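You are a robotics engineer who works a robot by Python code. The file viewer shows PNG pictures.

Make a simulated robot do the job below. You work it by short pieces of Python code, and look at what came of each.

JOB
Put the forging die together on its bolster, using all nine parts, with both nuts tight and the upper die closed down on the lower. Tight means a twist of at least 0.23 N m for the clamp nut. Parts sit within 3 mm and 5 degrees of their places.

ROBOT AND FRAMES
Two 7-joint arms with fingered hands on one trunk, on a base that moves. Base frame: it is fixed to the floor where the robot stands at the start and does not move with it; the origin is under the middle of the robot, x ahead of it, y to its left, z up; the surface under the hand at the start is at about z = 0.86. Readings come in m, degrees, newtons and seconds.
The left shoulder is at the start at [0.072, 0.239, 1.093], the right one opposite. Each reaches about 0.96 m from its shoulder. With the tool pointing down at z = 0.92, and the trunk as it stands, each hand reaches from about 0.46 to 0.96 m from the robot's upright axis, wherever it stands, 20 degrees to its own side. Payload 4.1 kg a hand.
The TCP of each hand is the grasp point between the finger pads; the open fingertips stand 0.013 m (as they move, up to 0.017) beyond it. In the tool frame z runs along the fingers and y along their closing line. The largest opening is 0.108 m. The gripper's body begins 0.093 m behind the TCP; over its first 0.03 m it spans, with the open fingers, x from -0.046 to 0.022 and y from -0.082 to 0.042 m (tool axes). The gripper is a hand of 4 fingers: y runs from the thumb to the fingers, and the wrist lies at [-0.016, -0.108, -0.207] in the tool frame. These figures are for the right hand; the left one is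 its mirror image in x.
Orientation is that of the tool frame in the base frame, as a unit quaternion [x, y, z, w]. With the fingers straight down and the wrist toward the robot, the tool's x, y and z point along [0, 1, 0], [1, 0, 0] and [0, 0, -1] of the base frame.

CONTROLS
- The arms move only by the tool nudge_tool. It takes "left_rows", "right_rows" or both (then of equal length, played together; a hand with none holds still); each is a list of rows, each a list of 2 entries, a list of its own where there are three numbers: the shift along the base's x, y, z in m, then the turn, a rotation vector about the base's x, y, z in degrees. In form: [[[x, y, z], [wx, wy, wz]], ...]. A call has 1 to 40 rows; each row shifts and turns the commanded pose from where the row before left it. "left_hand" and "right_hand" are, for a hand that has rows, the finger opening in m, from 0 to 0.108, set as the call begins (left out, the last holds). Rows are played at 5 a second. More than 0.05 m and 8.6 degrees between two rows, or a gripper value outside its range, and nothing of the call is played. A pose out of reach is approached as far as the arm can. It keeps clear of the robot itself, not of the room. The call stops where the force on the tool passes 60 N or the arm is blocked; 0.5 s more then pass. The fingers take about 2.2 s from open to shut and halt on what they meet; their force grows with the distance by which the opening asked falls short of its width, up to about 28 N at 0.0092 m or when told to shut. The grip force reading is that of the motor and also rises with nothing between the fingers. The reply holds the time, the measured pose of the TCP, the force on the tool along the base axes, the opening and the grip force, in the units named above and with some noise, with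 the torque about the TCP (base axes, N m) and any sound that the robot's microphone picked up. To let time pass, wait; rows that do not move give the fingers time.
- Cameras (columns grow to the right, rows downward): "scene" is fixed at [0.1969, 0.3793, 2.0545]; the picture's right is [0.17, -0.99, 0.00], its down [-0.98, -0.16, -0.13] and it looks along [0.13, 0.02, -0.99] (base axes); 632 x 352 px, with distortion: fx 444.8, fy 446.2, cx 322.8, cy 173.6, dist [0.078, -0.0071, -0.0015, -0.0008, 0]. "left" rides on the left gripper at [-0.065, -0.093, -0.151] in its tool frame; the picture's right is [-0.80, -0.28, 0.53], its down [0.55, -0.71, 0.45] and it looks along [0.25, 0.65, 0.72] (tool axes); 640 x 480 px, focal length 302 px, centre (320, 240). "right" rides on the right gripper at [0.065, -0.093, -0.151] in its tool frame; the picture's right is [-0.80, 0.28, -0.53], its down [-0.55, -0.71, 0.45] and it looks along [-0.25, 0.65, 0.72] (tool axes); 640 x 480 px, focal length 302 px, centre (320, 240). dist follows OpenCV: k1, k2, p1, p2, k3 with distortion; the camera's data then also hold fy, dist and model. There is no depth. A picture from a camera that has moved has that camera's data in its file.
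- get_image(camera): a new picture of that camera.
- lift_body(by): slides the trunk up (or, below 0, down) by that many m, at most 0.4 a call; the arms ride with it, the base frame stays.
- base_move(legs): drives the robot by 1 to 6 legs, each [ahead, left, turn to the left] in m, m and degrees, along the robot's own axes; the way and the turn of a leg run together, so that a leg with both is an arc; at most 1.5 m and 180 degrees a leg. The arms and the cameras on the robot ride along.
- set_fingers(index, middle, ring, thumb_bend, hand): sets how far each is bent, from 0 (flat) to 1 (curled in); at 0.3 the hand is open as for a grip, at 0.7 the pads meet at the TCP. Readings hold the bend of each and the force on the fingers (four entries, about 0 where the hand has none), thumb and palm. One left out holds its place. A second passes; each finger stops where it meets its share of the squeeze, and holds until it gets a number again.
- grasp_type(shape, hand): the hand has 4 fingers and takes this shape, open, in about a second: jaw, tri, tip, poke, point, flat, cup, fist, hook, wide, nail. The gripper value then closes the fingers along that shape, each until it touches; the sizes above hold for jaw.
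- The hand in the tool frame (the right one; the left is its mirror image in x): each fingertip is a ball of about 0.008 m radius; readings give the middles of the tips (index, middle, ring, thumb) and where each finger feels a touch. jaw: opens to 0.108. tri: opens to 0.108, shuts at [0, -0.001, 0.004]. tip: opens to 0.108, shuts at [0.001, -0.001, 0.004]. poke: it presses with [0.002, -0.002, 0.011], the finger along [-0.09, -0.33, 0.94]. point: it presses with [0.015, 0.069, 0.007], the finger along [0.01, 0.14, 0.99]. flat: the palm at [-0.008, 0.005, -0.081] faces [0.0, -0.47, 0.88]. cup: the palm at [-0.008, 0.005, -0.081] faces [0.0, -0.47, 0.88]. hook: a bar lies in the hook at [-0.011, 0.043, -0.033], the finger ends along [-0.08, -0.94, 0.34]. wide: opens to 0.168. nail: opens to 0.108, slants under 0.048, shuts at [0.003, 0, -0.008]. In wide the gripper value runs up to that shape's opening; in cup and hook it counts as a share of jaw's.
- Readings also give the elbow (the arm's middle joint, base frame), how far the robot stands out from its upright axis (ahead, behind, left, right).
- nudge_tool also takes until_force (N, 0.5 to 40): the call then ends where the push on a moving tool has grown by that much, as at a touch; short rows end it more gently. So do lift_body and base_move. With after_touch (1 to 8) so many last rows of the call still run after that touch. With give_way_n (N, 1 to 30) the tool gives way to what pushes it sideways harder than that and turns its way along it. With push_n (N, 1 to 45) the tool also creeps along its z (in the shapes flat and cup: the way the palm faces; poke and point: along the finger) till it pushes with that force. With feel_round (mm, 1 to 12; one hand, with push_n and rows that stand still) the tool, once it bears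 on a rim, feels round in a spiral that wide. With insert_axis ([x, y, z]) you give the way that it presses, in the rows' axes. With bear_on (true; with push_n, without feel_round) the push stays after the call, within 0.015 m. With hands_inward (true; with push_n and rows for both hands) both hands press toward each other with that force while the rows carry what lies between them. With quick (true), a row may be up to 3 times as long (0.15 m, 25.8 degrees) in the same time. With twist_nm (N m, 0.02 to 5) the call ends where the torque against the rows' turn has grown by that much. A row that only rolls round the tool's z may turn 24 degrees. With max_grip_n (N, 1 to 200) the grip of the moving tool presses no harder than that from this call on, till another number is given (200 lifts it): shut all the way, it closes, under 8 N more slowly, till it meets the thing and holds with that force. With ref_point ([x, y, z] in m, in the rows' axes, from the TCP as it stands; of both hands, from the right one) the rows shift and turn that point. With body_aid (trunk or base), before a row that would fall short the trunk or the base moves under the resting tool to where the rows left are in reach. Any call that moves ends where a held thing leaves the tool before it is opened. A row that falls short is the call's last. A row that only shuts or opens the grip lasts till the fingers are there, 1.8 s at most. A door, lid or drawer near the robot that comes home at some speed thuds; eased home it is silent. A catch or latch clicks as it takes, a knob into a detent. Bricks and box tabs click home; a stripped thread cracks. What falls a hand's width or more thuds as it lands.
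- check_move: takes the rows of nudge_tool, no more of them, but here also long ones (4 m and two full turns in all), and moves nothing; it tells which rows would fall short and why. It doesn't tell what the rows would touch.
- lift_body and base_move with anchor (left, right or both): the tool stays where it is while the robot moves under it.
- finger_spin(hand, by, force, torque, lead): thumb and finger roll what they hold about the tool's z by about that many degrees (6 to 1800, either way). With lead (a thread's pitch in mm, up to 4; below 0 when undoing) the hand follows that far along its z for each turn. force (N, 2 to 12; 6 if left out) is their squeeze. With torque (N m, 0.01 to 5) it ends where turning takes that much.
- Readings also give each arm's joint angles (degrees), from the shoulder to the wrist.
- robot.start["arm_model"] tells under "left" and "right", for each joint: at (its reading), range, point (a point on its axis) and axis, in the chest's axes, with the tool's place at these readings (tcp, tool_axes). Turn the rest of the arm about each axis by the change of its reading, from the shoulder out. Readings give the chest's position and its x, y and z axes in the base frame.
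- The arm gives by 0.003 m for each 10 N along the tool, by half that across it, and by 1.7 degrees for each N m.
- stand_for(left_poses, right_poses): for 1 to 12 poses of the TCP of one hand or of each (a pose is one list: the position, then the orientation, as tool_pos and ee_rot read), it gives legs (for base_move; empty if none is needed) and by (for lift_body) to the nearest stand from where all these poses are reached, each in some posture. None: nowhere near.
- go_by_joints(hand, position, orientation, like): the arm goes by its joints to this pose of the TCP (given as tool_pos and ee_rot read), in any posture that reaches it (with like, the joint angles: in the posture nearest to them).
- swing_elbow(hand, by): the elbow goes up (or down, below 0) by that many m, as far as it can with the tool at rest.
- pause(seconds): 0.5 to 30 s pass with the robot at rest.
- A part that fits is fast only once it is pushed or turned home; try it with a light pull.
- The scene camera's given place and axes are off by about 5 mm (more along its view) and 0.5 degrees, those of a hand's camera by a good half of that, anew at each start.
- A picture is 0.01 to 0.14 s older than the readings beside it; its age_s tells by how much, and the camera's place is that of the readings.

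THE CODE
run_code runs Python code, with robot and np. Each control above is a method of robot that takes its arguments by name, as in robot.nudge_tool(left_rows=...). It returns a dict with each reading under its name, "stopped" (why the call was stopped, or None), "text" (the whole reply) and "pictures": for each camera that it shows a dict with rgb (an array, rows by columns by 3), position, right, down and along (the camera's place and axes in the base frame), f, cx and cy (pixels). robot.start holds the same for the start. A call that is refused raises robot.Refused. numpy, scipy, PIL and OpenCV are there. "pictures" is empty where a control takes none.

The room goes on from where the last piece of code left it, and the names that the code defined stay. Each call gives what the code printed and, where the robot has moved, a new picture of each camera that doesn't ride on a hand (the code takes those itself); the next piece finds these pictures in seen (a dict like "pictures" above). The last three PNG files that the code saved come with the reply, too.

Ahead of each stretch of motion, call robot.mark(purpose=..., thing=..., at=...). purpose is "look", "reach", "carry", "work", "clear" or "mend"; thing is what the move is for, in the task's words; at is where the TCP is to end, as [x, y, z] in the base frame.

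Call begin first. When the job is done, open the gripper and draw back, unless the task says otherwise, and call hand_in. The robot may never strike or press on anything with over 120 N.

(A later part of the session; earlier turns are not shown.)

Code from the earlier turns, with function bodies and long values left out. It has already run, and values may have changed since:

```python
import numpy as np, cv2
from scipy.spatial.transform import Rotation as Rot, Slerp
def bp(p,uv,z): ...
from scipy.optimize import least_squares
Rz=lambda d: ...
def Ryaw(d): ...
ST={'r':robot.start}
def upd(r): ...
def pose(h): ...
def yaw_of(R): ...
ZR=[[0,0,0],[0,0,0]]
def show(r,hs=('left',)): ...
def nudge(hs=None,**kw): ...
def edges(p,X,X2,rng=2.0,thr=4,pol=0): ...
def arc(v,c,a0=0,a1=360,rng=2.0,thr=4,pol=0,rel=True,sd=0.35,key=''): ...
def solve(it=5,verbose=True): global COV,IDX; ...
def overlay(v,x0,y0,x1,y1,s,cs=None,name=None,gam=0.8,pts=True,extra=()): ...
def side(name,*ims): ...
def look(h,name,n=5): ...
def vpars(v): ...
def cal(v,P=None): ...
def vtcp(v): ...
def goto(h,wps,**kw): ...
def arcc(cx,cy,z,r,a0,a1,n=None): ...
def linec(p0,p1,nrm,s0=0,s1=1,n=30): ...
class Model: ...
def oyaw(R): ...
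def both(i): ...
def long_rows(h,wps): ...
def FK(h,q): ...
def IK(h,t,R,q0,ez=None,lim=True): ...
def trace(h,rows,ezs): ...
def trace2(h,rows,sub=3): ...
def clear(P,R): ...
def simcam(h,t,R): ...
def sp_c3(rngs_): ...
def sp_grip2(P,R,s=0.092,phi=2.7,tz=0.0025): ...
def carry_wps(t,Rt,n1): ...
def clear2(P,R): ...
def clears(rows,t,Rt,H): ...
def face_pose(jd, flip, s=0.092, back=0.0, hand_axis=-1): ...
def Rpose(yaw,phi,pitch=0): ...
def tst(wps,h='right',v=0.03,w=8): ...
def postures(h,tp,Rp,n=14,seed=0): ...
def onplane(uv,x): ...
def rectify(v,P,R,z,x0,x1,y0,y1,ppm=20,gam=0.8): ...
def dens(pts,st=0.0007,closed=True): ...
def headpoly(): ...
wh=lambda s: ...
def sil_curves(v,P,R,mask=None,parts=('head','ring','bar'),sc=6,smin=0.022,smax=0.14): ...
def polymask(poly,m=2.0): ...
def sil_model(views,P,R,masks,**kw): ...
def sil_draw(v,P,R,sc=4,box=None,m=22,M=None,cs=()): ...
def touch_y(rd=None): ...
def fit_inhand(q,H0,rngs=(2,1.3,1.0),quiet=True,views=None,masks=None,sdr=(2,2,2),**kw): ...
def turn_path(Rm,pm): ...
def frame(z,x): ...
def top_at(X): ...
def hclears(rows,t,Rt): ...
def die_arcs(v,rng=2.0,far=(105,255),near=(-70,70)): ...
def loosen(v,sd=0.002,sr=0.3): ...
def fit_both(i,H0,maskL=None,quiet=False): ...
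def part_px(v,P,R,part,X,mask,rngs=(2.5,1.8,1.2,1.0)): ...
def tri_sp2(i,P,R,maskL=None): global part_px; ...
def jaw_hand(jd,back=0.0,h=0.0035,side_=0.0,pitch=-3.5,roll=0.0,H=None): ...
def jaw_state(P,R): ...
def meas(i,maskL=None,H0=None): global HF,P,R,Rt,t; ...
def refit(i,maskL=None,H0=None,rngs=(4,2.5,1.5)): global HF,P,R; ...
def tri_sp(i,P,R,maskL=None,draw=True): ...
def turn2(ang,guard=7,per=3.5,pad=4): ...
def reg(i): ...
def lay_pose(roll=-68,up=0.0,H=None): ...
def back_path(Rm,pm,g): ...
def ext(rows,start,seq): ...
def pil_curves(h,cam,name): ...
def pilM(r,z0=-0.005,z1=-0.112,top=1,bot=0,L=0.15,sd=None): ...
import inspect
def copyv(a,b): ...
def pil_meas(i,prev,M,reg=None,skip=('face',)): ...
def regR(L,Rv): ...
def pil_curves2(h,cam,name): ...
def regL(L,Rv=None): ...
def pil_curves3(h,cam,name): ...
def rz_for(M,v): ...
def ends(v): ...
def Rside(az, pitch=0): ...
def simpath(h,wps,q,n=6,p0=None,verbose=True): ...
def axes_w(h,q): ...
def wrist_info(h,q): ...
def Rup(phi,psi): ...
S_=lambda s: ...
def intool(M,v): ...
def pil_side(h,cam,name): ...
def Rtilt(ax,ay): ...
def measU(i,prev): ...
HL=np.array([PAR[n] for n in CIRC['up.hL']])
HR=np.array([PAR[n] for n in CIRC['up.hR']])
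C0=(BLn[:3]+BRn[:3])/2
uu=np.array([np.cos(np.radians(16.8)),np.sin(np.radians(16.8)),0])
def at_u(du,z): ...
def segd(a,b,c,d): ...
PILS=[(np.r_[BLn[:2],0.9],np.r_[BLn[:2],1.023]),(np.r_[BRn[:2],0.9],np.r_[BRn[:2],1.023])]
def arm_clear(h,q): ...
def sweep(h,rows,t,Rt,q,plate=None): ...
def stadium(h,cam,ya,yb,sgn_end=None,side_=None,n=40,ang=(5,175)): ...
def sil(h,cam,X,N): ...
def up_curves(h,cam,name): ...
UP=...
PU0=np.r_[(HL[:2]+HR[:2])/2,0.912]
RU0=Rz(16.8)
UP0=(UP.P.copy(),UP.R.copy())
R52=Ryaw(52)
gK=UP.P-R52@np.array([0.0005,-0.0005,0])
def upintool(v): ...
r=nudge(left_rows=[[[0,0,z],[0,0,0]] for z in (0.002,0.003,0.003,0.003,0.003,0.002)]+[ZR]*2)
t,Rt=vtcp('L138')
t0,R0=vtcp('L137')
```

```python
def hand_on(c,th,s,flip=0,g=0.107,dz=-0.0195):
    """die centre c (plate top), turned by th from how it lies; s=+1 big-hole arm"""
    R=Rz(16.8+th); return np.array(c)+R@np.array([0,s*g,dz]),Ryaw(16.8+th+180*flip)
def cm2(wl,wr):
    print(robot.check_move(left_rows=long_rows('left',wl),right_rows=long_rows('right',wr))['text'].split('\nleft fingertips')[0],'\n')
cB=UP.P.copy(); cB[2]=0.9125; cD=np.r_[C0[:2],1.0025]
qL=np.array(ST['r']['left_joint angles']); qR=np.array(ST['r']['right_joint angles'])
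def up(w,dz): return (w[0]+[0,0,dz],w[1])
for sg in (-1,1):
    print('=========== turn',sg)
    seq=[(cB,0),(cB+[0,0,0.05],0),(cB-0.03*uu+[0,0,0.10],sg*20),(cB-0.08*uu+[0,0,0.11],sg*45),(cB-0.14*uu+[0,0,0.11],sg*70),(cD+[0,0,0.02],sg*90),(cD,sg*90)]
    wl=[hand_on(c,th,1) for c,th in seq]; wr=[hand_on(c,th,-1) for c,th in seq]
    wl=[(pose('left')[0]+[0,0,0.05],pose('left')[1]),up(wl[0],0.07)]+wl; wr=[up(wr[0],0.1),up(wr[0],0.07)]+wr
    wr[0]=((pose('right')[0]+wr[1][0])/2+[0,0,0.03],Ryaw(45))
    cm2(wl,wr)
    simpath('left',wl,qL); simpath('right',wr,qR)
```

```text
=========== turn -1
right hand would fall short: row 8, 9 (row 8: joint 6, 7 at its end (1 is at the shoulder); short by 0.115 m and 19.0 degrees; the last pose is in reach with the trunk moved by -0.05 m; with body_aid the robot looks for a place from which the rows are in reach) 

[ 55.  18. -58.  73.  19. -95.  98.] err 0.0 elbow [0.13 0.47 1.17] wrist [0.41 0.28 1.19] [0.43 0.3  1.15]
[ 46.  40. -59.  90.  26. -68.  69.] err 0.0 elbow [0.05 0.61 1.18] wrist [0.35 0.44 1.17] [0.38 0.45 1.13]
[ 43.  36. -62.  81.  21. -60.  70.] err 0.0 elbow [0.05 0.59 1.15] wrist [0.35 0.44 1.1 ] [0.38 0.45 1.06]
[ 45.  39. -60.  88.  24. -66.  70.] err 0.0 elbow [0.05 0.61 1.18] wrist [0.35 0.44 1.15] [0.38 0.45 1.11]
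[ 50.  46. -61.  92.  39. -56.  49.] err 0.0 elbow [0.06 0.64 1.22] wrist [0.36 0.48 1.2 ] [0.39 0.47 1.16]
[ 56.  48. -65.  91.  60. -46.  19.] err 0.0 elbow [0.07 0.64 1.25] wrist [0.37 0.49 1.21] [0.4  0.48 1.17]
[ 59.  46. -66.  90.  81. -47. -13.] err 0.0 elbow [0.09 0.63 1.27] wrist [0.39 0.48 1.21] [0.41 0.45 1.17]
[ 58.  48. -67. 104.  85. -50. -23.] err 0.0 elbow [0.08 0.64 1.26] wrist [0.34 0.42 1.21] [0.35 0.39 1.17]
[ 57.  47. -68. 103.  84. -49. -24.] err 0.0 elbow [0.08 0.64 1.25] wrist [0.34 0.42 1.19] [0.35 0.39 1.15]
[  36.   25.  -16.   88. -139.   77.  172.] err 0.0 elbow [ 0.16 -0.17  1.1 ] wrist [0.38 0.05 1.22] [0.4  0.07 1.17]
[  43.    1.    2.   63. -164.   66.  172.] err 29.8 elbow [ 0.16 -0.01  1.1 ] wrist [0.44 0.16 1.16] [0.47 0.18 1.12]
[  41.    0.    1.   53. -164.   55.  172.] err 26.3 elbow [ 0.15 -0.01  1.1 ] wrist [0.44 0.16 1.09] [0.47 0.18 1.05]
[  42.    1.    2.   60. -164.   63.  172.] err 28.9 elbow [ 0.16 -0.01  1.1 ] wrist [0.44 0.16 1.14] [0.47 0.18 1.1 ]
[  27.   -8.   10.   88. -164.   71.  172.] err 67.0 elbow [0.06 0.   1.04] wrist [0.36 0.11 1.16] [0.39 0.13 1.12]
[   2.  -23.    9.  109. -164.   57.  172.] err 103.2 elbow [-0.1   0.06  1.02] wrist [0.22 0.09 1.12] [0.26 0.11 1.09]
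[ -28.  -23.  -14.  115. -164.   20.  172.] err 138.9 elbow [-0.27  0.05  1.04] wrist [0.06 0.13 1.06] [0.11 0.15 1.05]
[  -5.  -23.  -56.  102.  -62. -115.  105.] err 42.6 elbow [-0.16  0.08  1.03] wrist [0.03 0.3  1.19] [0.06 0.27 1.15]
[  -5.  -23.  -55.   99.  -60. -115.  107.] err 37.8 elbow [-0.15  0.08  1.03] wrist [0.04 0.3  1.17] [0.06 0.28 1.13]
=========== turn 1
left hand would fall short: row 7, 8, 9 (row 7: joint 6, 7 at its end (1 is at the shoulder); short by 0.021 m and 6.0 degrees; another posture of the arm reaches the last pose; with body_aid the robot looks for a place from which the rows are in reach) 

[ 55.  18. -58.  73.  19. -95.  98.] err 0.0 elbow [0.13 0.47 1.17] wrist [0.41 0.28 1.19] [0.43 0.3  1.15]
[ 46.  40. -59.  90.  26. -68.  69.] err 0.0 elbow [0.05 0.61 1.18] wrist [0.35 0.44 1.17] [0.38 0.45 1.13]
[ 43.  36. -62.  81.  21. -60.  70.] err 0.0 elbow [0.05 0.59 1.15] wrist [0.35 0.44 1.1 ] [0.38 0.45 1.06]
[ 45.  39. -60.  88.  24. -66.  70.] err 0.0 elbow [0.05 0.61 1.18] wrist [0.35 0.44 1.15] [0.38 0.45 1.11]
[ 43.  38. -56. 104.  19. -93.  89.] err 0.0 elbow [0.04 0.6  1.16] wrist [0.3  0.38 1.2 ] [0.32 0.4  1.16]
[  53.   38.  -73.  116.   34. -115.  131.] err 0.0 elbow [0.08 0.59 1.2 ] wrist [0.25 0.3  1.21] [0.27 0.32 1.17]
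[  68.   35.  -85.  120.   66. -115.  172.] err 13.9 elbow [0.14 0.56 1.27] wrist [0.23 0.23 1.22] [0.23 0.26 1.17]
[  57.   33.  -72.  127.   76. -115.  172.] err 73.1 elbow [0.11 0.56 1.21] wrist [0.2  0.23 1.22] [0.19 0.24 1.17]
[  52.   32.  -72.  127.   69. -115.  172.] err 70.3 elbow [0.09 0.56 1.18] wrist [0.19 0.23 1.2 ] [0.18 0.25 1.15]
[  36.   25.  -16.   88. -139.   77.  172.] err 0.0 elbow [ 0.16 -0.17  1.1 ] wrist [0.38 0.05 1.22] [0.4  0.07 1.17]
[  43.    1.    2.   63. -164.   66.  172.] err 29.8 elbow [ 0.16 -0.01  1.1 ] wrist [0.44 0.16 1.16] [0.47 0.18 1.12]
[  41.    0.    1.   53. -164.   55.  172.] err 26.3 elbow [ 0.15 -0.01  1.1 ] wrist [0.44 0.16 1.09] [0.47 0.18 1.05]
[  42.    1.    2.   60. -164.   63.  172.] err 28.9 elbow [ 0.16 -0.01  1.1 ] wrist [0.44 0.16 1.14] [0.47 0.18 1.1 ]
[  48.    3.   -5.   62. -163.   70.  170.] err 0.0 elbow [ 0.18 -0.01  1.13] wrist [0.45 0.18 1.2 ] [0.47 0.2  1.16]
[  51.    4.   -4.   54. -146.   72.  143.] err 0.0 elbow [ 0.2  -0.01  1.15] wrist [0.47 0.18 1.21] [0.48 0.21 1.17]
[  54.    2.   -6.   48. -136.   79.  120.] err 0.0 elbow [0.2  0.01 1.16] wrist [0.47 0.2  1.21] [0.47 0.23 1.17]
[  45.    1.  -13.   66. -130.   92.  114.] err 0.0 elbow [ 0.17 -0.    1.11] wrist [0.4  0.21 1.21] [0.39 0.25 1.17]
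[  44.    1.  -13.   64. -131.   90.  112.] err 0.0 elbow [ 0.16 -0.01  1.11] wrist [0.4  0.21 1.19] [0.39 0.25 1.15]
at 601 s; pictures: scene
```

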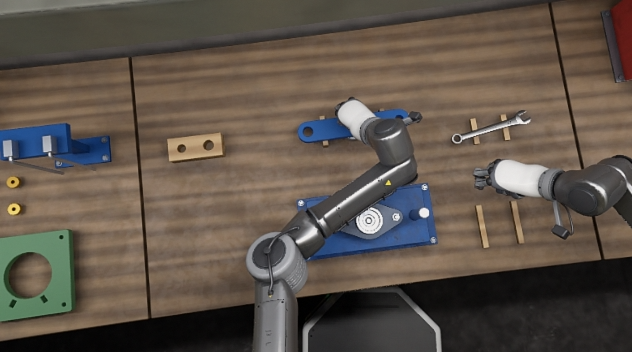

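```python
p=cal('L135'); Rb=Rz(16.8)
for uv in [(476.5,288),(498.5,289),(473.5,411.5),(499.5,417.5)]:
    print((Rb.T@(bp(p,np.array(uv),0.8945)-UP0[0])*1000).round(1))
p=cal('S132')
for uv in [(319,115.5),(324,115),(322.3,144.5),(327.7,144),(379,107.8),(383.8,107.3),(382.2,136.8),(387.7,136.3)]:
    print((Rb.T@(bp(p,np.array(uv),0.8945)-UP0[0])*1000).round(1))
G_=0.108; DZ=-0.022
def hand_on(c,th,s,flip=0,g=G_,dz=DZ):
    R=Rz(16.8+th); return np.array(c)+R@np.array([0,s*g,dz]),Ryaw(16.8+th+180*flip)
print(robot.start['right_joint angles'],robot.start['arm_model']['right']['range'])
for nm,w in (('A start',hand_on(cB,0,-1)),('A end',hand_on(cD,-62,-1)),('B start',hand_on(cD,-62,1,1)),('B end',hand_on(cD,-180,1,1))):
    print(nm,w[0].round(3),round(yaw_of(w[1]))); postures('right',*w,n=12)
```

```text
[ 38.9 -73.1 -18. ]
[ 38.9 -86.6 -18. ]
[-39.8 -73.5 -18. ]
[-39.4 -87.1 -18. ]
[ 40.7  85.7 -18. ]
[ 40.3  72.4 -18. ]
[-37.7  87.1 -18. ]
[-38.3  72.8 -18. ]
[ 40.3 -74.8 -18. ]
[ 39.9 -87.5 -18. ]
[-38.1 -71.9 -18. ]
[-38.7 -86.4 -18. ]
[117.8, 28.7, -60.2, 71.7, -101.6, 101.0, -113.5] [[-66.0, 170.0], [-23.0, 147.0], [-147.0, 147.0], [2.0, 144.0], [-164.0, 164.0], [-115.0, 115.0], [-172.0, 172.0]]
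A start [0.518 0.252 0.89 ] 17
    (np.float64(1.09), [41.0, -4.0, -25.0, 56.0, -3.0, -60.0, 32.0], [0.13, 0.03, 1.09])
    (np.float64(1.1), [41.0, -16.0, 23.0, 61.0, 162.0, 58.0, 172.0], [0.11, 0.07, 1.1])
    (np.float64(1.1), [42.0, -17.0, 1.0, 52.0, -19.0, -57.0, 17.0], [0.1, 0.09, 1.1])
    (np.float64(1.1), [44.0, 4.0, -41.0, 59.0, 8.0, -60.0, 43.0], [0.16, -0.01, 1.1])
    (np.float64(1.11), [43.0, -18.0, 6.0, 52.0, -22.0, -56.0, 14.0], [0.1, 0.1, 1.11])
    (np.float64(1.12), [45.0, -23.0, 18.0, 51.0, -29.0, -53.0, 8.0], [0.1, 0.12, 1.12])
    (np.float64(1.12), [47.0, 8.0, -49.0, 60.0, 13.0, -59.0, 50.0], [0.18, -0.03, 1.12])
    (np.float64(1.19), [58.0, 16.0, -54.0, 51.0, -148.0, 52.0, -139.0], [0.23, -0.06, 1.19])
    (np.float64(1.22), [65.0, 20.0, -91.0, 65.0, 34.0, -47.0, 81.0], [0.25, -0.06, 1.22])
    (np.float64(1.23), [66.0, 19.0, -74.0, 49.0, -135.0, 45.0, -129.0], [0.25, -0.05, 1.23])
    (np.float64(1.31), [82.0, 15.0, -114.0, 45.0, -106.0, 30.0, -115.0], [0.27, -0.0, 1.31])
A end [0.173 0.205 0.98 ] -45
    (np.float64(1.02), [-2.0, -22.0, -38.0, 123.0, 114.0, 115.0, -127.0], [-0.13, 0.07, 1.02])
    (np.float64(1.02), [-1.0, -23.0, -47.0, 102.0, -60.0, -114.0, 76.0], [-0.13, 0.08, 1.02])
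    (np.float64(1.02), [-1.0, -23.0, -47.0, 102.0, -60.0, -114.0, 76.0], [-0.13, 0.08, 1.02])
    (np.float64(1.02), [-0.0, -22.0, -47.0, 102.0, -59.0, -115.0, 77.0], [-0.13, 0.07, 1.02])
    (np.float64(1.02), [-0.0, -22.0, -47.0, 102.0, -59.0, -115.0, 77.0], [-0.13, 0.07, 1.02])
    (np.float64(1.02), [-0.0, -22.0, -47.0, 102.0, -59.0, -115.0, 77.0], [-0.13, 0.07, 1.02])
    (np.float64(1.27), [74.0, 14.0, -88.0, 104.0, -122.0, 115.0, -20.0], [0.26, -0.0, 1.27])
    (np.float64(1.34), [87.0, 11.0, -101.0, 103.0, -110.0, 101.0, -13.0], [0.26, 0.04, 1.34])
    (np.float64(1.35), [89.0, 11.0, -102.0, 103.0, -109.0, 99.0, -12.0], [0.26, 0.04, 1.35])
    (np.float64(1.47), [112.0, 0.0, -123.0, 101.0, -89.0, 69.0, -7.0], [0.21, 0.14, 1.47])
B start [0.326 0.358 0.98 ] 135
    (np.float64(1.15), [51.0, -23.0, 3.0, 60.0, 27.0, -111.0, -87.0], [0.11, 0.14, 1.15])
    (np.float64(1.15), [51.0, -23.0, 3.0, 60.0, 27.0, -111.0, -87.0], [0.11, 0.14, 1.15])
    (np.float64(1.15), [54.0, -1.0, -35.0, 67.0, 69.0, -94.0, -68.0], [0.19, 0.04, 1.15])
    (np.float64(1.17), [57.0, -1.0, -28.0, 43.0, -114.0, 91.0, 89.0], [0.2, 0.04, 1.17])
    (np.float64(1.17), [57.0, 4.0, -44.0, 68.0, 78.0, -88.0, -66.0], [0.21, 0.02, 1.17])
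    (np.float64(1.18), [59.0, 6.0, -47.0, 68.0, 81.0, -86.0, -65.0], [0.21, 0.01, 1.18])
    (np.float64(1.24), [69.0, 10.0, -70.0, 43.0, -71.0, 73.0, 90.0], [0.24, 0.01, 1.24])
    (np.float64(1.25), [71.0, 11.0, -76.0, 43.0, -65.0, 71.0, 89.0], [0.25, 0.01, 1.25])
    (np.float64(1.3), [81.0, 13.0, -105.0, 48.0, -32.0, 59.0, 81.0], [0.26, 0.02, 1.3])
    (np.float64(1.41), [104.0, -1.0, -136.0, 51.0, -164.0, -54.0, -109.0], [0.22, 0.13, 1.41])
B end [0.28  0.178 0.98 ] 17
    (np.float64(1.0), [10.0, -3.0, -36.0, 118.0, -16.0, -95.0, 27.0], [-0.04, -0.04, 1.0])
    (np.float64(1.01), [5.0, -15.0, -28.0, 116.0, -23.0, -91.0, 13.0], [-0.08, 0.03, 1.01])
    (np.float64(1.01), [16.0, 9.0, -44.0, 120.0, -8.0, -97.0, 41.0], [0.02, -0.1, 1.01])
    (np.float64(1.02), [2.0, -23.0, -3.0, 124.0, 163.0, 88.0, 164.0], [-0.1, 0.06, 1.02])
    (np.float64(1.02), [3.0, -23.0, -23.0, 115.0, -28.0, -87.0, 4.0], [-0.1, 0.07, 1.02])
    (np.float64(1.02), [20.0, 14.0, -49.0, 121.0, -4.0, -97.0, 49.0], [0.04, -0.13, 1.02])
    (np.float64(1.1), [36.0, 31.0, -68.0, 124.0, 9.0, -94.0, 76.0], [0.15, -0.2, 1.1])
    (np.float64(1.14), [41.0, 33.0, -51.0, 118.0, -158.0, 92.0, -118.0], [0.18, -0.2, 1.14])
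    (np.float64(1.25), [61.0, 39.0, -74.0, 117.0, -149.0, 83.0, -96.0], [0.25, -0.19, 1.25])
    (np.float64(1.28), [68.0, 40.0, -101.0, 127.0, 19.0, -81.0, 110.0], [0.26, -0.19, 1.28])
    (np.float64(1.29), [68.0, 40.0, -82.0, 116.0, -146.0, 79.0, -89.0], [0.26, -0.18, 1.29])
at 601 s; pictures: none, as the robot has not moved
```

```python
G_=0.110
def hand_on(c,th,s,flip=0,g=None,dz=DZ):
    R=Rz(16.8+th); return np.array(c)+R@np.array([0,s*(g or G_),dz]),Ryaw(16.8+th+180*flip)
def caps_of(h,q):
    p,R,pts=FK(h,q); A=axes_w(h,q); sx=1 if h=='left' else -1; L=lambda v:p+R@(np.array(v)*[sx,1,1])
    return [('fore',pts[4],pts[5]+0.065*A[5],0.04),('fork',pts[5]+0.08*A[5],pts[5]-0.02*A[5],0.042),('hand',pts[6],L([0.012,0,-0.1]),0.042),('fing',L([0,0.035,0.004]),L([0.0,0.05,-0.06]),0.02),('thumb',L([0.003,-0.035,0.004]),L([0.003,-0.055,-0.05]),0.013),('cam',L([-0.065,-0.093,-0.151]),L([-0.055,-0.095,-0.17]),0.025),('elb',pts[3],pts[4],0.055),('upper',pts[2],pts[3],0.055)]
def clear_all(qL,qR):
    cl,cr_=caps_of('left',qL),caps_of('right',qR)
    a=min((round(float(segd(a,b,*P_)-r_-0.0125),3),h+n,k) for h,cs in (('L',cl),('R',cr_)) for n,a,b,r_ in cs for k,P_ in enumerate(PILS))
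    b=min((round(float(segd(a,b,c,d)-r1-r2),3),n1,n2) for n1,a,b,r1 in cl for n2,c,d,r2 in cr_)
    return a,b
def sim2(wl,wr,qL,qR,n=4):
    for a,b in zip(wl,wr):
        qL=simpath('left',[a],qL,n,verbose=False); qR=simpath('right',[b],qR,n,verbose=False)
        eL=np.linalg.norm(FK('left',qL)[0]-a[0])*1e3; eR=np.linalg.norm(FK('right',qR)[0]-b[0])*1e3
        print('L',qL.round(0).astype(int),'%.0f'%eL,FK('left',qL)[2][3].round(2),'R',qR.round(0).astype(int),'%.0f'%eR,FK('right',qR)[2][3].round(2),clear_all(qL,qR))
    return qL,qR
def planA(th1): return [(cB+[0,0,0.07],0),(cB,0),(cB+[0,0,0.05],0),(cB-0.03*uu+[0,0,0.12],th1*0.25),(cB-0.09*uu+[0,0,0.16],th1*0.55),(cB-0.16*uu+[0,0,0.16],th1*0.85),(cD+[0,0,0.068],th1),(cD,th1)]
def planB(th1): 
    sg=np.sign(th1); return [(cD+[0,0,0.07],th1),(cD,th1),(cD+[0,0,0.065],th1)]+[(cD+[0,0,0.07],th1+(180*sg-th1)*k/4) for k in (1,2,3,4)]+[(cD,180*sg)]
qR0=IK('right',*hand_on(cB+[0,0,0.07],0,-1),np.array([44,4,-41,65,8,-65,43.]))[0]
for th1 in (-56,):
    print('A',th1); A_=planA(th1)
    qLa,qRa=sim2([hand_on(c,th,1) for c,th in A_],[hand_on(c,th,-1) for c,th in A_],qL,qR0)
    print('B'); B_=planB(th1)
    qLb=simpath('left',[hand_on(B_[0][0],th1,1),hand_on(B_[0][0],th1,-1)],qLa,verbose=False)
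    qRb=simpath('right',[hand_on(B_[0][0],th1,-1),(np.array([0.25,0.08,1.08]),Ryaw(30)),(np.array([0.36,0.2,1.08]),Ryaw(100)),hand_on(B_[0][0],th1,1,1)],qRa)
    sim2([hand_on(c,th,-1) for c,th in B_],[hand_on(c,th,1,1) for c,th in B_],qLb,qRb)
```

```text
A -56
L [ 47  41 -61  90  26 -67  70] 0 [0.05 0.62 1.19] R [ 46   6 -38  69  10 -70  42] 0 [ 0.17 -0.02  1.12] ((0.075, 'Lfork', 0), (0.04, 'cam', 'cam'))
L [ 43  37 -63  81  21 -59  71] 0 [0.05 0.59 1.16] R [ 44   4 -41  59   8 -60  43] 0 [ 0.16 -0.02  1.11] ((0.033, 'Lfork', 0), (0.04, 'cam', 'cam'))
L [ 46  40 -61  88  25 -65  70] 0 [0.05 0.61 1.18] R [ 45   6 -39  67   9 -67  42] 0 [ 0.17 -0.02  1.11] ((0.06, 'Lfork', 0), (0.04, 'cam', 'cam'))
L [ 50  47 -60  96  36 -62  57] 0 [0.05 0.64 1.23] R [ 41   4 -37  85  -1 -90  53] 0 [ 0.15 -0.02  1.09] ((0.079, 'Relb', 1), (0.04, 'cam', 'cam'))
L [ 53  53 -61 104  47 -57  43] 0 [0.04 0.67 1.26] R [  36   -2  -39   99  -14 -112   64] 0 [0.11 0.   1.07] ((0.061, 'Rthumb', 1), (0.04, 'cam', 'cam'))
L [ 53  56 -63 110  56 -52  28] 0 [0.03 0.68 1.27] R [  20  -21  -34  101  -48 -115   59] 0 [-0.02  0.09  1.04] ((0.012, 'Rfing', 1), (0.04, 'cam', 'cam'))
L [ 50  59 -64 123  53 -52  29] 0 [0.01 0.69 1.27] R [   2  -23  -48  112  -62 -115   63] 3 [-0.12  0.08  1.03] ((0.046, 'Rfing', 1), (0.053, 'cam', 'cam'))
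L [ 44  55 -66 117  46 -48  27] 0 [-0.    0.68  1.23] R [  -2  -21  -46  105  -59 -111   70] 0 [-0.13  0.07  1.02] ((0.035, 'Rfing', 1), (0.04, 'cam', 'cam'))
B
[   2.  -23.  -48.  112.  -63. -115.   63.] err 10.1 elbow [-0.12  0.08  1.03] wrist [0.07 0.24 1.25] [0.1  0.22 1.21]
[  15.    8.  -25.  143.    7. -115.   17.] err 0.0 elbow [ 0.01 -0.1   1.01] wrist [0.16 0.01 1.29] [0.19 0.03 1.24]
[  40.   11.  -17.  104.   60. -106.  -34.] err 0.0 elbow [ 0.16 -0.07  1.1 ] wrist [0.39 0.1  1.29] [0.39 0.13 1.24]
[  58.   -3.  -29.   70.   70. -104.  -67.] err 0.0 elbow [0.19 0.06 1.18] wrist [0.41 0.31 1.26] [0.39 0.33 1.21]
L [ 46  39 -73 142  25 -81  55] 0 [0.05 0.6  1.17] R [  58   -3  -29   70   70 -104  -67] 0 [0.19 0.06 1.18] ((0.048, 'Lfing', 1), (0.01, 'hand', 'elb'))
L [ 39  38 -78 135  17 -73  52] 0 [0.02 0.6  1.14] R [ 55  -4 -33  63  67 -98 -74] 0 [0.18 0.06 1.16] ((0.035, 'Lfing', 1), (0.024, 'hand', 'elb'))
L [ 46  39 -74 142  25 -80  55] 0 [0.05 0.6  1.17] R [  58   -3  -30   70   70 -104  -67] 0 [0.19 0.06 1.18] ((0.047, 'Lfing', 1), (0.011, 'hand', 'elb'))
L [ 69  59 -97 144  38 -41  36] 0 [0.06 0.68 1.34] R [ 48   1 -25  86  57 -98 -43] 0 [0.17 0.01 1.13] ((0.098, 'Relb', 1), (0.073, 'fing', 'elb'))
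L [  88   63 -108  138   95  -27  -33] 0 [0.06 0.67 1.45] R [ 36   2 -22 103  38 -97 -19] 0 [ 0.13 -0.03  1.07] ((0.065, 'Lthumb', 0), (0.111, 'hand', 'cam'))
L [ 83  61 -94 123 124 -57 -82] 0 [0.07 0.67 1.42] R [  25   -1  -25  117   13 -101    3] 0 [ 0.06 -0.03  1.03] ((0.01, 'Lthumb', 0), (0.111, 'hand', 'cam'))
L [  84   52  -92  108  125  -80 -111] 0 [0.11 0.63 1.41] R [  17   -7  -33  123  -16 -107   23] 0 [-0.   -0.    1.01] ((0.011, 'Lfing', 0), (0.111, 'hand', 'cam'))
L [  78   48  -95  104  120  -76 -113] 0 [0.12 0.61 1.37] R [ 10  -4 -35 118 -16 -95  26] 0 [-0.04 -0.03  1.  ] ((0.003, 'Rhand', 1), (0.111, 'hand', 'cam'))
at 601 s; pictures: none, as the robot has not moved
```

```python
vv=np.array([-uu[1],uu[0],0]); RG=np.array(robot.start['arm_model']['left']['range'])
def best(h,w,qs,off):
    """posture with the widest joint margin near qs; off = shift of the robot"""
    t_=w[0]-off
    def res(q):
        p,Rq,pts=FK(h,q); m=np.minimum(q-RG[:,0],RG[:,1]-q)
        return np.r_[(p-t_)*1e3,np.degrees(Rot.from_matrix(Rq@w[1].T).as_rotvec())*2,np.exp(-m/6)*0.8]
    q=least_squares(res,np.array(qs,float)).x; m=np.minimum(q-RG[:,0],RG[:,1]-q); return round(float(m.min())),int(m.argmin())+1
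fw=np.array([0.985,0.17,0]); lf=np.array([-0.17,0.985,0])
for th1 in (-56,-62):
  for a,l,z in [(0,0,0),(0,0,0.05),(0,0,-0.08),(-0.07,0,0),(-0.07,0.07,0),(0,0.1,0),(-0.07,0.07,0.05),(-0.1,0.12,0)]:
    off=a*fw+l*lf+[0,0,z]
    print(th1,(a,l,z),'A0',best('left',hand_on(cB,0,1),[43,37,-63,81,21,-59,71],off),best('right',hand_on(cB,0,-1),[44,4,-41,59,8,-60,43],off),
      'A1 R',best('right',hand_on(cD+[0,0,0.02],th1,-1),[-2,-21,-46,105,-59,-111,70],off),best('right',hand_on(cD+[0,0,0.07],th1,-1),[-2,-21,-46,105,-59,-111,70],off),
      'B0',best('left',hand_on(cD+[0,0,0.07],th1,-1),[46,39,-73,142,25,-81,55],off),best('right',hand_on(cD+[0,0,0.07],th1,1,1),[58,-3,-29,70,70,-104,-67],off),
      'Bm',best('left',hand_on(cD+[0,0,0.07],-92,-1),[69,59,-97,144,38,-41,36],off),'B1',best('left',hand_on(cD+[0,0,0.05],-180,-1),[84,52,-92,108,125,-80,-111],off),best('right',hand_on(cD+[0,0,0.05],-180,1,1),[17,-7,-33,123,-16,-107,23],off))
```

```text
-56 (0, 0, 0) A0 (59, 6) (39, 2) A1 R (1, 2) (-3, 2) B0 (5, 4) (39, 2) Bm (11, 3) B1 (37, 4) (12, 6)
-56 (0, 0, 0.05) A0 (60, 2) (38, 2) A1 R (5, 2) (1, 2) B0 (11, 4) (36, 2) Bm (14, 4) B1 (41, 4) (19, 6)
-56 (0, 0, -0.08) A0 (51, 6) (44, 2) A1 R (-6, 2) (-10, 2) B0 (-2, 4) (42, 2) Bm (15, 4) B1 (32, 5) (2, 6)
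-56 (-0.07, 0, 0) A0 (57, 2) (31, 2) A1 R (2, 2) (-2, 2) B0 (16, 4) (25, 2) Bm (12, 4) B1 (33, 6) (16, 6)
-56 (-0.07, 0.07, 0) A0 (51, 2) (39, 2) A1 R (5, 2) (1, 2) B0 (20, 4) (38, 6) Bm (20, 4) B1 (33, 6) (21, 4)
-56 (0, 0.1, 0) A0 (54, 2) (48, 2) A1 R (6, 2) (1, 2) B0 (15, 4) (46, 6) Bm (16, 4) B1 (38, 5) (12, 6)
-56 (-0.07, 0.07, 0.05) A0 (45, 2) (29, 4) A1 R (9, 6) (5, 2) B0 (24, 4) (35, 2) Bm (19, 4) B1 (35, 6) (26, 4)
-56 (-0.1, 0.12, 0) A0 (40, 2) (32, 4) A1 R (7, 6) (3, 6) B0 (28, 4) (33, 6) Bm (24, 4) B1 (30, 6) (25, 4)
-62 (0, 0, 0) A0 (59, 6) (39, 2) A1 R (-1, 2) (-5, 2) B0 (4, 4) (41, 2) Bm (11, 3) B1 (37, 4) (12, 6)
-62 (0, 0, 0.05) A0 (60, 2) (38, 2) A1 R (2, 2) (-1, 2) B0 (9, 4) (38, 2) Bm (14, 4) B1 (41, 4) (19, 6)
-62 (0, 0, -0.08) A0 (51, 6) (44, 2) A1 R (-8, 2) (-11, 2) B0 (-3, 4) (44, 2) Bm (15, 4) B1 (32, 5) (2, 6)
-62 (-0.07, 0, 0) A0 (57, 2) (31, 2) A1 R (-1, 2) (-4, 2) B0 (16, 4) (30, 2) Bm (12, 4) B1 (33, 6) (16, 6)
-62 (-0.07, 0.07, 0) A0 (51, 2) (39, 2) A1 R (3, 2) (-1, 2) B0 (20, 4) (41, 6) Bm (20, 4) B1 (33, 6) (21, 4)
-62 (0, 0.1, 0) A0 (54, 2) (48, 2) A1 R (4, 2) (-1, 2) B0 (13, 4) (47, 6) Bm (16, 4) B1 (38, 5) (12, 6)
-62 (-0.07, 0.07, 0.05) A0 (45, 2) (29, 4) A1 R (6, 2) (3, 2) B0 (23, 4) (38, 2) Bm (19, 4) B1 (35, 6) (26, 4)
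-62 (-0.1, 0.12, 0) A0 (40, 2) (32, 4) A1 R (5, 6) (2, 2) B0 (27, 4) (36, 6) Bm (24, 4) B1 (30, 6) (25, 4)
at 601 s; pictures: none, as the robot has not moved
```

```python
import copy
r_keep=ST['r']; ST['r']=dict(r_keep); ST['r']['chest position']=list(np.array(r_keep['chest position'])+[0,0,0.05])
try:
    wRh=hand_on(cB+[0,0,0.085],0,-1); wLh=hand_on(cB+[0,0,0.075],0,1)
    qRh=IK('right',*wRh,np.array([46,8,-40,65,10,-65,45.]))[0]; qLh=simpath('left',[wLh],qL); print(qRh.round(0))
    for s in np.linspace(0,1,11):
        q=qR+(qRh-qR)*s; p_,R_,pts=FK('right',q); print(p_.round(3),'z axis',R_[:,2].round(2),'wrist',pts[5].round(2),'elbow',pts[3].round(2),clear_all(qLh,q))
finally: ST['r']=r_keep
```

```text
[ 45.  39. -63.  85.  23. -62.  72.] err 0.0 elbow [0.05 0.6  1.22] wrist [0.35 0.44 1.17] [0.38 0.45 1.13]
[ 45.   7. -42.  65.  10. -65.  44.]
[0.369 0.017 1.05 ] z axis [-0.    0.01 -1.  ] wrist [ 0.36 -0.09  1.26] elbow [ 0.14 -0.34  1.26] ((0.078, 'Lfork', 0), (0.261, 'cam', 'fing'))
[0.399 0.093 1.089] z axis [ 0.1   0.28 -0.95] wrist [ 0.37 -0.07  1.25] elbow [ 0.15 -0.31  1.24] ((0.078, 'Lfork', 0), (0.201, 'cam', 'fing'))
[0.437 0.149 1.135] z axis [ 0.22  0.49 -0.84] wrist [ 0.38 -0.05  1.25] elbow [ 0.16 -0.29  1.22] ((0.078, 'Lfork', 0), (0.159, 'cam', 'fing'))
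[0.481 0.184 1.176] z axis [ 0.35  0.61 -0.71] wrist [ 0.39 -0.02  1.25] elbow [ 0.16 -0.26  1.21] ((0.078, 'Lfork', 0), (0.165, 'cam', 'fing'))
[0.527 0.2   1.203] z axis [ 0.47  0.64 -0.61] wrist [0.41 0.   1.24] elbow [ 0.17 -0.23  1.19] ((0.078, 'Lfork', 0), (0.199, 'cam', 'fing'))
[0.571 0.204 1.207] z axis [ 0.57  0.58 -0.58] wrist [0.42 0.03 1.24] elbow [ 0.18 -0.19  1.18] ((0.078, 'Lfork', 0), (0.215, 'cam', 'cam'))
[0.605 0.203 1.186] z axis [ 0.62  0.48 -0.62] wrist [0.42 0.06 1.23] elbow [ 0.18 -0.16  1.17] ((0.078, 'Lfork', 0), (0.186, 'cam', 'cam'))
[0.621 0.204 1.143] z axis [ 0.59  0.36 -0.72] wrist [0.43 0.09 1.22] elbow [ 0.18 -0.13  1.17] ((0.078, 'Lfork', 0), (0.157, 'cam', 'cam'))
[0.613 0.212 1.087] z axis [ 0.46  0.24 -0.85] wrist [0.43 0.13 1.21] elbow [ 0.18 -0.09  1.16] ((0.078, 'Lfork', 0), (0.123, 'cam', 'cam'))
[0.578 0.228 1.027] z axis [ 0.26  0.12 -0.96] wrist [0.43 0.16 1.19] elbow [ 0.18 -0.06  1.16] ((0.078, 'Lfork', 0), (0.084, 'cam', 'cam'))
[0.519 0.25  0.976] z axis [-0.  0. -1.] wrist [0.42 0.2  1.18] elbow [ 0.17 -0.03  1.16] ((0.078, 'Lfork', 0), (0.041, 'cam', 'cam'))
at 601 s; pictures: none, as the robot has not moved
```

```python
robot.mark(purpose='clear',thing='upper die',at=[0.489,0.353,0.985])
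r=nudge(left_rows=[[[0,0,-0.004],[0,0,0]],[[0,0,-0.002],[0,0,0]],ZR],left_hand=0.076)
r=upd(robot.lift_body(by=0.05)); show(r,('left','right')); print(r['trunk travel left (down, up)'] if 'trunk travel left (down, up)' in r else '')
robot.mark(purpose='reach',thing='upper die',at=hand_on(cB,0,1)[0].round(3).tolist())
r=goto('left',[wLh],v=0.025,w=7,pad=0)
robot.mark(purpose='reach',thing='upper die',at=hand_on(cB,0,-1)[0].round(3).tolist())
r=upd(robot.go_by_joints(hand='right',position=wRh[0].tolist(),orientation=Rot.from_matrix(wRh[1]).as_quat().tolist(),like=qRh.tolist())); show(r,('left','right'))
qL=np.array(r['left_joint angles']); qR=np.array(r['right_joint angles']); print(clear_all(qL,qR))
both(139); look('scene','S139',8)
side('a.png',overlay('L139',160,60,640,480,2,['up.knob','up.hL','up.hR'],gam=0.8,pts=False),overlay('R139',0,60,480,480,2,['up.knob','up.hL','up.hR'],gam=0.8,pts=False))
```

```text
t 602.5 stopped: None
left pos [0.4894, 0.3548, 0.9371] yaw 51.72 tilt [ 0.07 -0.15] F [-0.8, 0.1, 1.1] M [-0.04, 0.01, 0.02] open 0.0408 grip 0.0
   ff [0.0, 0.1, 0.0, 0.0, 0.0, 0.1] tips [[-0.0086, 0.0284, 0.0043], [0.0112, 0.0302, 0.0054], [0.0269, -0.0049, -0.066], [0.0023, -0.0285, 0.0036]] 
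   q [53.1, 15.8, -60.5, 67.6, 17.1, -89.7, 99.8] elbow [0.1161, 0.463, 1.16]
  | left joints allow a turn about the tool's z of: [140.0, -40.0]
t 603.8 stopped: None
left pos [0.488, 0.3526, 0.9864] yaw 51.72 tilt [0. 0.] F [0.0, -0.1, -0.7] M [0.0, -0.02, 0.0] open 0.077 grip 0.0
   ff [0.0, 0.0, 0.0, 0.0, 0.0, 0.1] tips [[-0.0093, 0.0451, 0.0043], [0.0102, 0.0464, 0.005], [0.027, -0.0077, -0.0593], [0.0048, -0.0471, 0.002]] 
   q [53.3, 16.0, -60.9, 67.9, 17.5, -89.9, 100.1] elbow [0.1178, 0.4629, 1.2083]
right pos [0.3715, 0.0177, 1.0482] yaw 74.83 tilt [-0.1   0.13] F [0.2, -0.3, -0.2] M [-0.02, -0.04, -0.01] open 0.0262 grip 0.1
   ff [0.0, 0.1, 0.0, 0.0, 0.0, 0.1] tips [[0.0098, 0.0213, 0.004], [-0.0096, 0.0209, 0.0041], [-0.0267, -0.0088, -0.0602], [-0.0003, -0.0222, 0.0031]] 
   q [34.7, 56.1, -40.0, 92.3, -92.9, 57.6, 140.7] elbow [0.1308, -0.3364, 1.2558]
[-0.926, 0.014]
t 605.7 stopped: None
left pos [0.457, 0.4625, 0.9652] yaw 16.99 tilt [-0.11 -0.34] F [-0.8, -0.3, 0.8] M [-0.01, 0.03, -0.03] open 0.077 grip 0.1
   ff [0.1, 0.0, 0.1, 0.0, 0.0, 0.0] tips [[-0.0093, 0.0451, 0.0043], [0.0102, 0.0464, 0.005], [0.027, -0.0077, -0.0593], [0.0048, -0.0471, 0.002]] 
   q [45.1, 38.2, -62.6, 84.4, 23.5, -62.0, 71.2] elbow [0.0486, 0.6064, 1.2226]
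  | left joints allow a turn about the tool's z of: [50.0, -100.0]
   miss mm [ 1.   1.4 -0.2]
t 609.3 stopped: None
left pos [0.4569, 0.4648, 0.9655] yaw 17.09 tilt [-0.02 -0.41] F [0.0, -0.7, -0.2] M [0.06, -0.01, 0.01] open 0.077 grip 0.1
   ff [0.0, 0.1, 0.1, 0.1, 0.0, 0.0] tips [[-0.0093, 0.0451, 0.0043], [0.0102, 0.0464, 0.005], [0.027, -0.0077, -0.0593], [0.0048, -0.0471, 0.002]] 
   q [45.1, 38.3, -62.5, 84.6, 23.4, -62.1, 71.3] elbow [0.0441, 0.6059, 1.2188]
right pos [0.5196, 0.2503, 0.9751] yaw 16.93 tilt [ 0.18 -0.14] F [0.0, 0.0, -0.6] M [0.0, -0.01, 0.0] open 0.0262 grip 0.0
   ff [0.1, 0.1, 0.1, 0.0, 0.1, 0.0] tips [[0.0098, 0.0213, 0.004], [-0.0096, 0.0209, 0.0041], [-0.0267, -0.0088, -0.0602], [-0.0003, -0.0222, 0.0031]] 
   q [45.7, 8.0, -43.5, 65.9, 11.7, -64.9, 45.2] elbow [0.1683, -0.0306, 1.1661]
((0.081, 'Lfork', 0), (0.043, 'cam', 'cam'))
L139 tcp [0.4555 0.4633 0.9661] vs reading (mm) [-1.4 -1.5  0.6] deg [0.12 0.01 0.07] sd 0.0
R139 tcp [0.5211 0.2485 0.9764] vs reading (mm) [ 1.5 -1.8  1.3] deg [ 0.02 -0.09 -0.02] sd 0.0
at 609 s; pictures: scene, a.png
```

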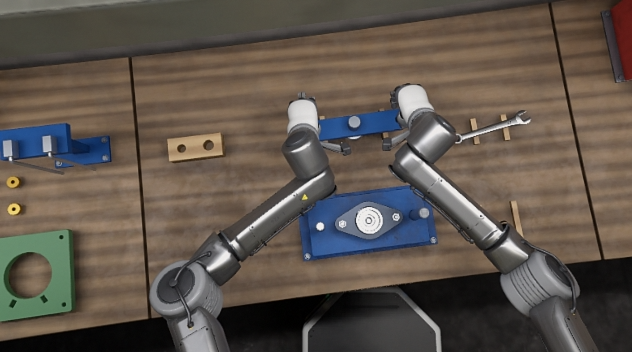

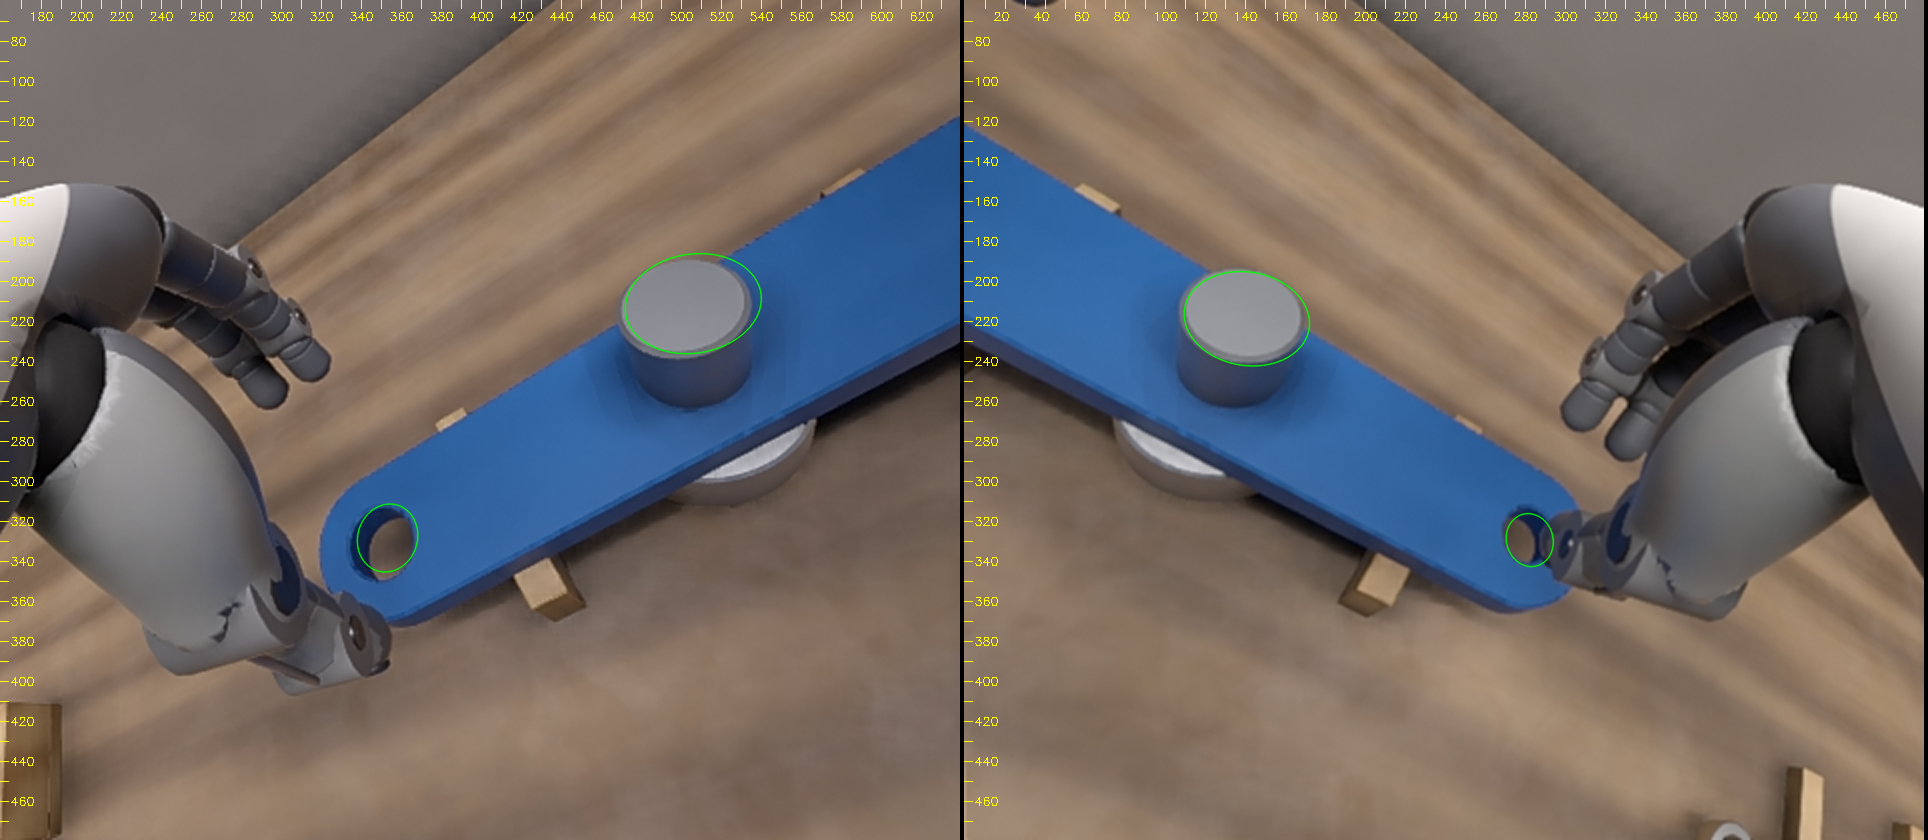

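```python
ex=[]
for h,q in (('left',qL),('right',qR)):
    pts=FK(h,q)[2]; A=axes_w(h,q); off=pts[5]-pts[4]; off=off-A[4]*(off@A[4]); print(h,'offset along axis6',(off@A[5]).round(3),A[5].round(2))
FS={}
for h,q in (('left',qL),('right',qR)):
    pts=FK(h,q)[2]; A=axes_w(h,q); off=pts[5]-pts[4]; off=off-A[4]*(off@A[4]); FS[h]=-np.sign(off@A[5])
def caps_of(h,q):
    p,R,pts=FK(h,q); A=axes_w(h,q); sx=1 if h=='left' else -1; L=lambda v:p+R@(np.array(v)*[sx,1,1]); a6=A[5]*FS[h]
    return [('fore',pts[4],pts[5]+0.065*a6,0.036),('fork',pts[5]+0.075*a6,pts[5]-0.02*a6,0.04),('hand',pts[6],L([0.012,0,-0.11]),0.04),('fing',L([0,0.035,0.004]),L([0.0,0.05,-0.06]),0.02),('thumb',L([0.003,-0.035,0.004]),L([0.003,-0.055,-0.05]),0.013),('cam',L([-0.065,-0.093,-0.151]),L([-0.055,-0.095,-0.17]),0.025),('elb',pts[3],pts[4],0.055),('upper',pts[2],pts[3],0.055)]
for h,q in (('left',qL),('right',qR)): ex+=[np.array([a,b]) for n,a,b,r_ in caps_of(h,q)]
side('b.png',overlay('S139',150,70,590,352,3.5,[],gam=0.8,pts=False,extra=ex))
_edges=edges if '_edges' not in globals() else _edges
HM={}
def edges(p,*a,**k):
    e=_edges(p,*a,**k); m=HM.get(p.get('cam'))
    if m is not None and len(e): e=e[[cv2.pointPolygonTest(m,(float(x),float(y)),False)<0 for x,y in e]]
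    return e
def up_curves2(h,cam,name):
    d=h['d']; c=h['c']; a=np.degrees(np.arctan2(cam[1],cam[0])); rk=h['rk']; o=[]
    if name=='scene':
        o=[('ktop',arcc(0,0,h['hk']-0.001,rk-0.0004,0,360),0)]
        for s_ in (1,-1): o.append((f'e{s_}',sil(h,cam,*stadium(h,cam,-0.07,0.07,None,s_)),0))
        return o
    s=h[name]; r_=h['rb'] if s>0 else h['rs']
    o.append(('hole',arcc(0,s*d,0,r_+c,0,360),1))
    for s_ in (1,-1):
        X,N=stadium(h,cam,-0.05*s,0.118*s,None,s_,n=70); X,N=sil(h,cam,X,N)
        k=np.abs(X[:,1])>0.034; o.append((f'e{s_}',(X[k&(X[:,1]*s>0)],N[k&(X[:,1]*s>0)]),0))
        X,N=sil(h,cam,*stadium(h,cam,-0.04*s,-0.1*s,None,s_,n=20)); o.append((f'f{s_}',(X,N),0))
    near=np.sign(cam[0]); X,N=stadium(h,cam,-0.06*s,0.118*s,None,near,n=60); X[:,2]=-c; o.append(('etop',(X,N),0))
    o.append(('end',sil(h,cam,*stadium(h,cam,0,0,s)),0))
    o.append(('kbase',arcc(0,0,0,rk,a-70,a+70),1))
    o.append(('kfar',arcc(0,0,h['hk']-0.001,rk,a+95,a+265),0))
    o.append(('ktop',arcc(0,0,h['hk']-0.001,rk,a-70,a+70),0))
    return o
UP.f=up_curves2; UP.shape.update(left=1,right=-1)
HM['left']=np.array([[0,150],[250,145],[338,235],[330,258],[290,270],[318,335],[360,365],[358,400],[300,412],[0,480]],np.int32)
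HM['right']=np.array([[640,150],[390,145],[294,255],[300,280],[335,293],[283,315],[285,355],[380,375],[640,480]],np.int32)
for v in ('L139','R139'): vpars(v)
UP.fit(['L139','R139','S139'],UP.P*[1,1,0]+[0,0,0.9125],Rz(17.3),sd_p=(0.003,0.003,0.001),sd_r=(0.2,0.2,1),rngs=(5,3,2,1.2))
side('a.png',UP.draw('L139',280,100,640,420,2.7),UP.draw('R139',0,100,360,420,2.7))
```

```text
left offset along axis6 -0.065 [-0.63 -0.53 -0.57]
right offset along axis6 0.065 [ 0.75 -0.51  0.43]
P [0.4871 0.3559 0.9131] tilt [-0.08 -0.  ] yaw 17.34 sd mm [0.05 0.05 0.11] deg [0.06 0.06 0.03] [('hole', 51, 0.39), ('e1', 35, 0.12), ('f1', 20, 0.19), ('e-1', 35, 0.18), ('f-1', 6, 0.23), ('etop', 58, 0.44), ('end', 21, 0.21), ('kbase', 42, 0.6), ('kfar', 49, 0.44), ('ktop', 41, 0.53), ('hole', 23, 0.7), ('e1', 35, 0.15), ('f1', 20, 0.16), ('e-1', 35, 0.21), ('f-1', 7, 0.12), ('etop', 59, 0.26), ('end', 17, 0.25), ('kbase', 28, 0.74), ('kfar', 42, 0.62), ('ktop', 28, 0.71), ('ktop', 60, 0.36), ('e1', 40, 0.31), ('e-1', 23, 0.39)]
at 609 s; pictures: b.png, a.png
```

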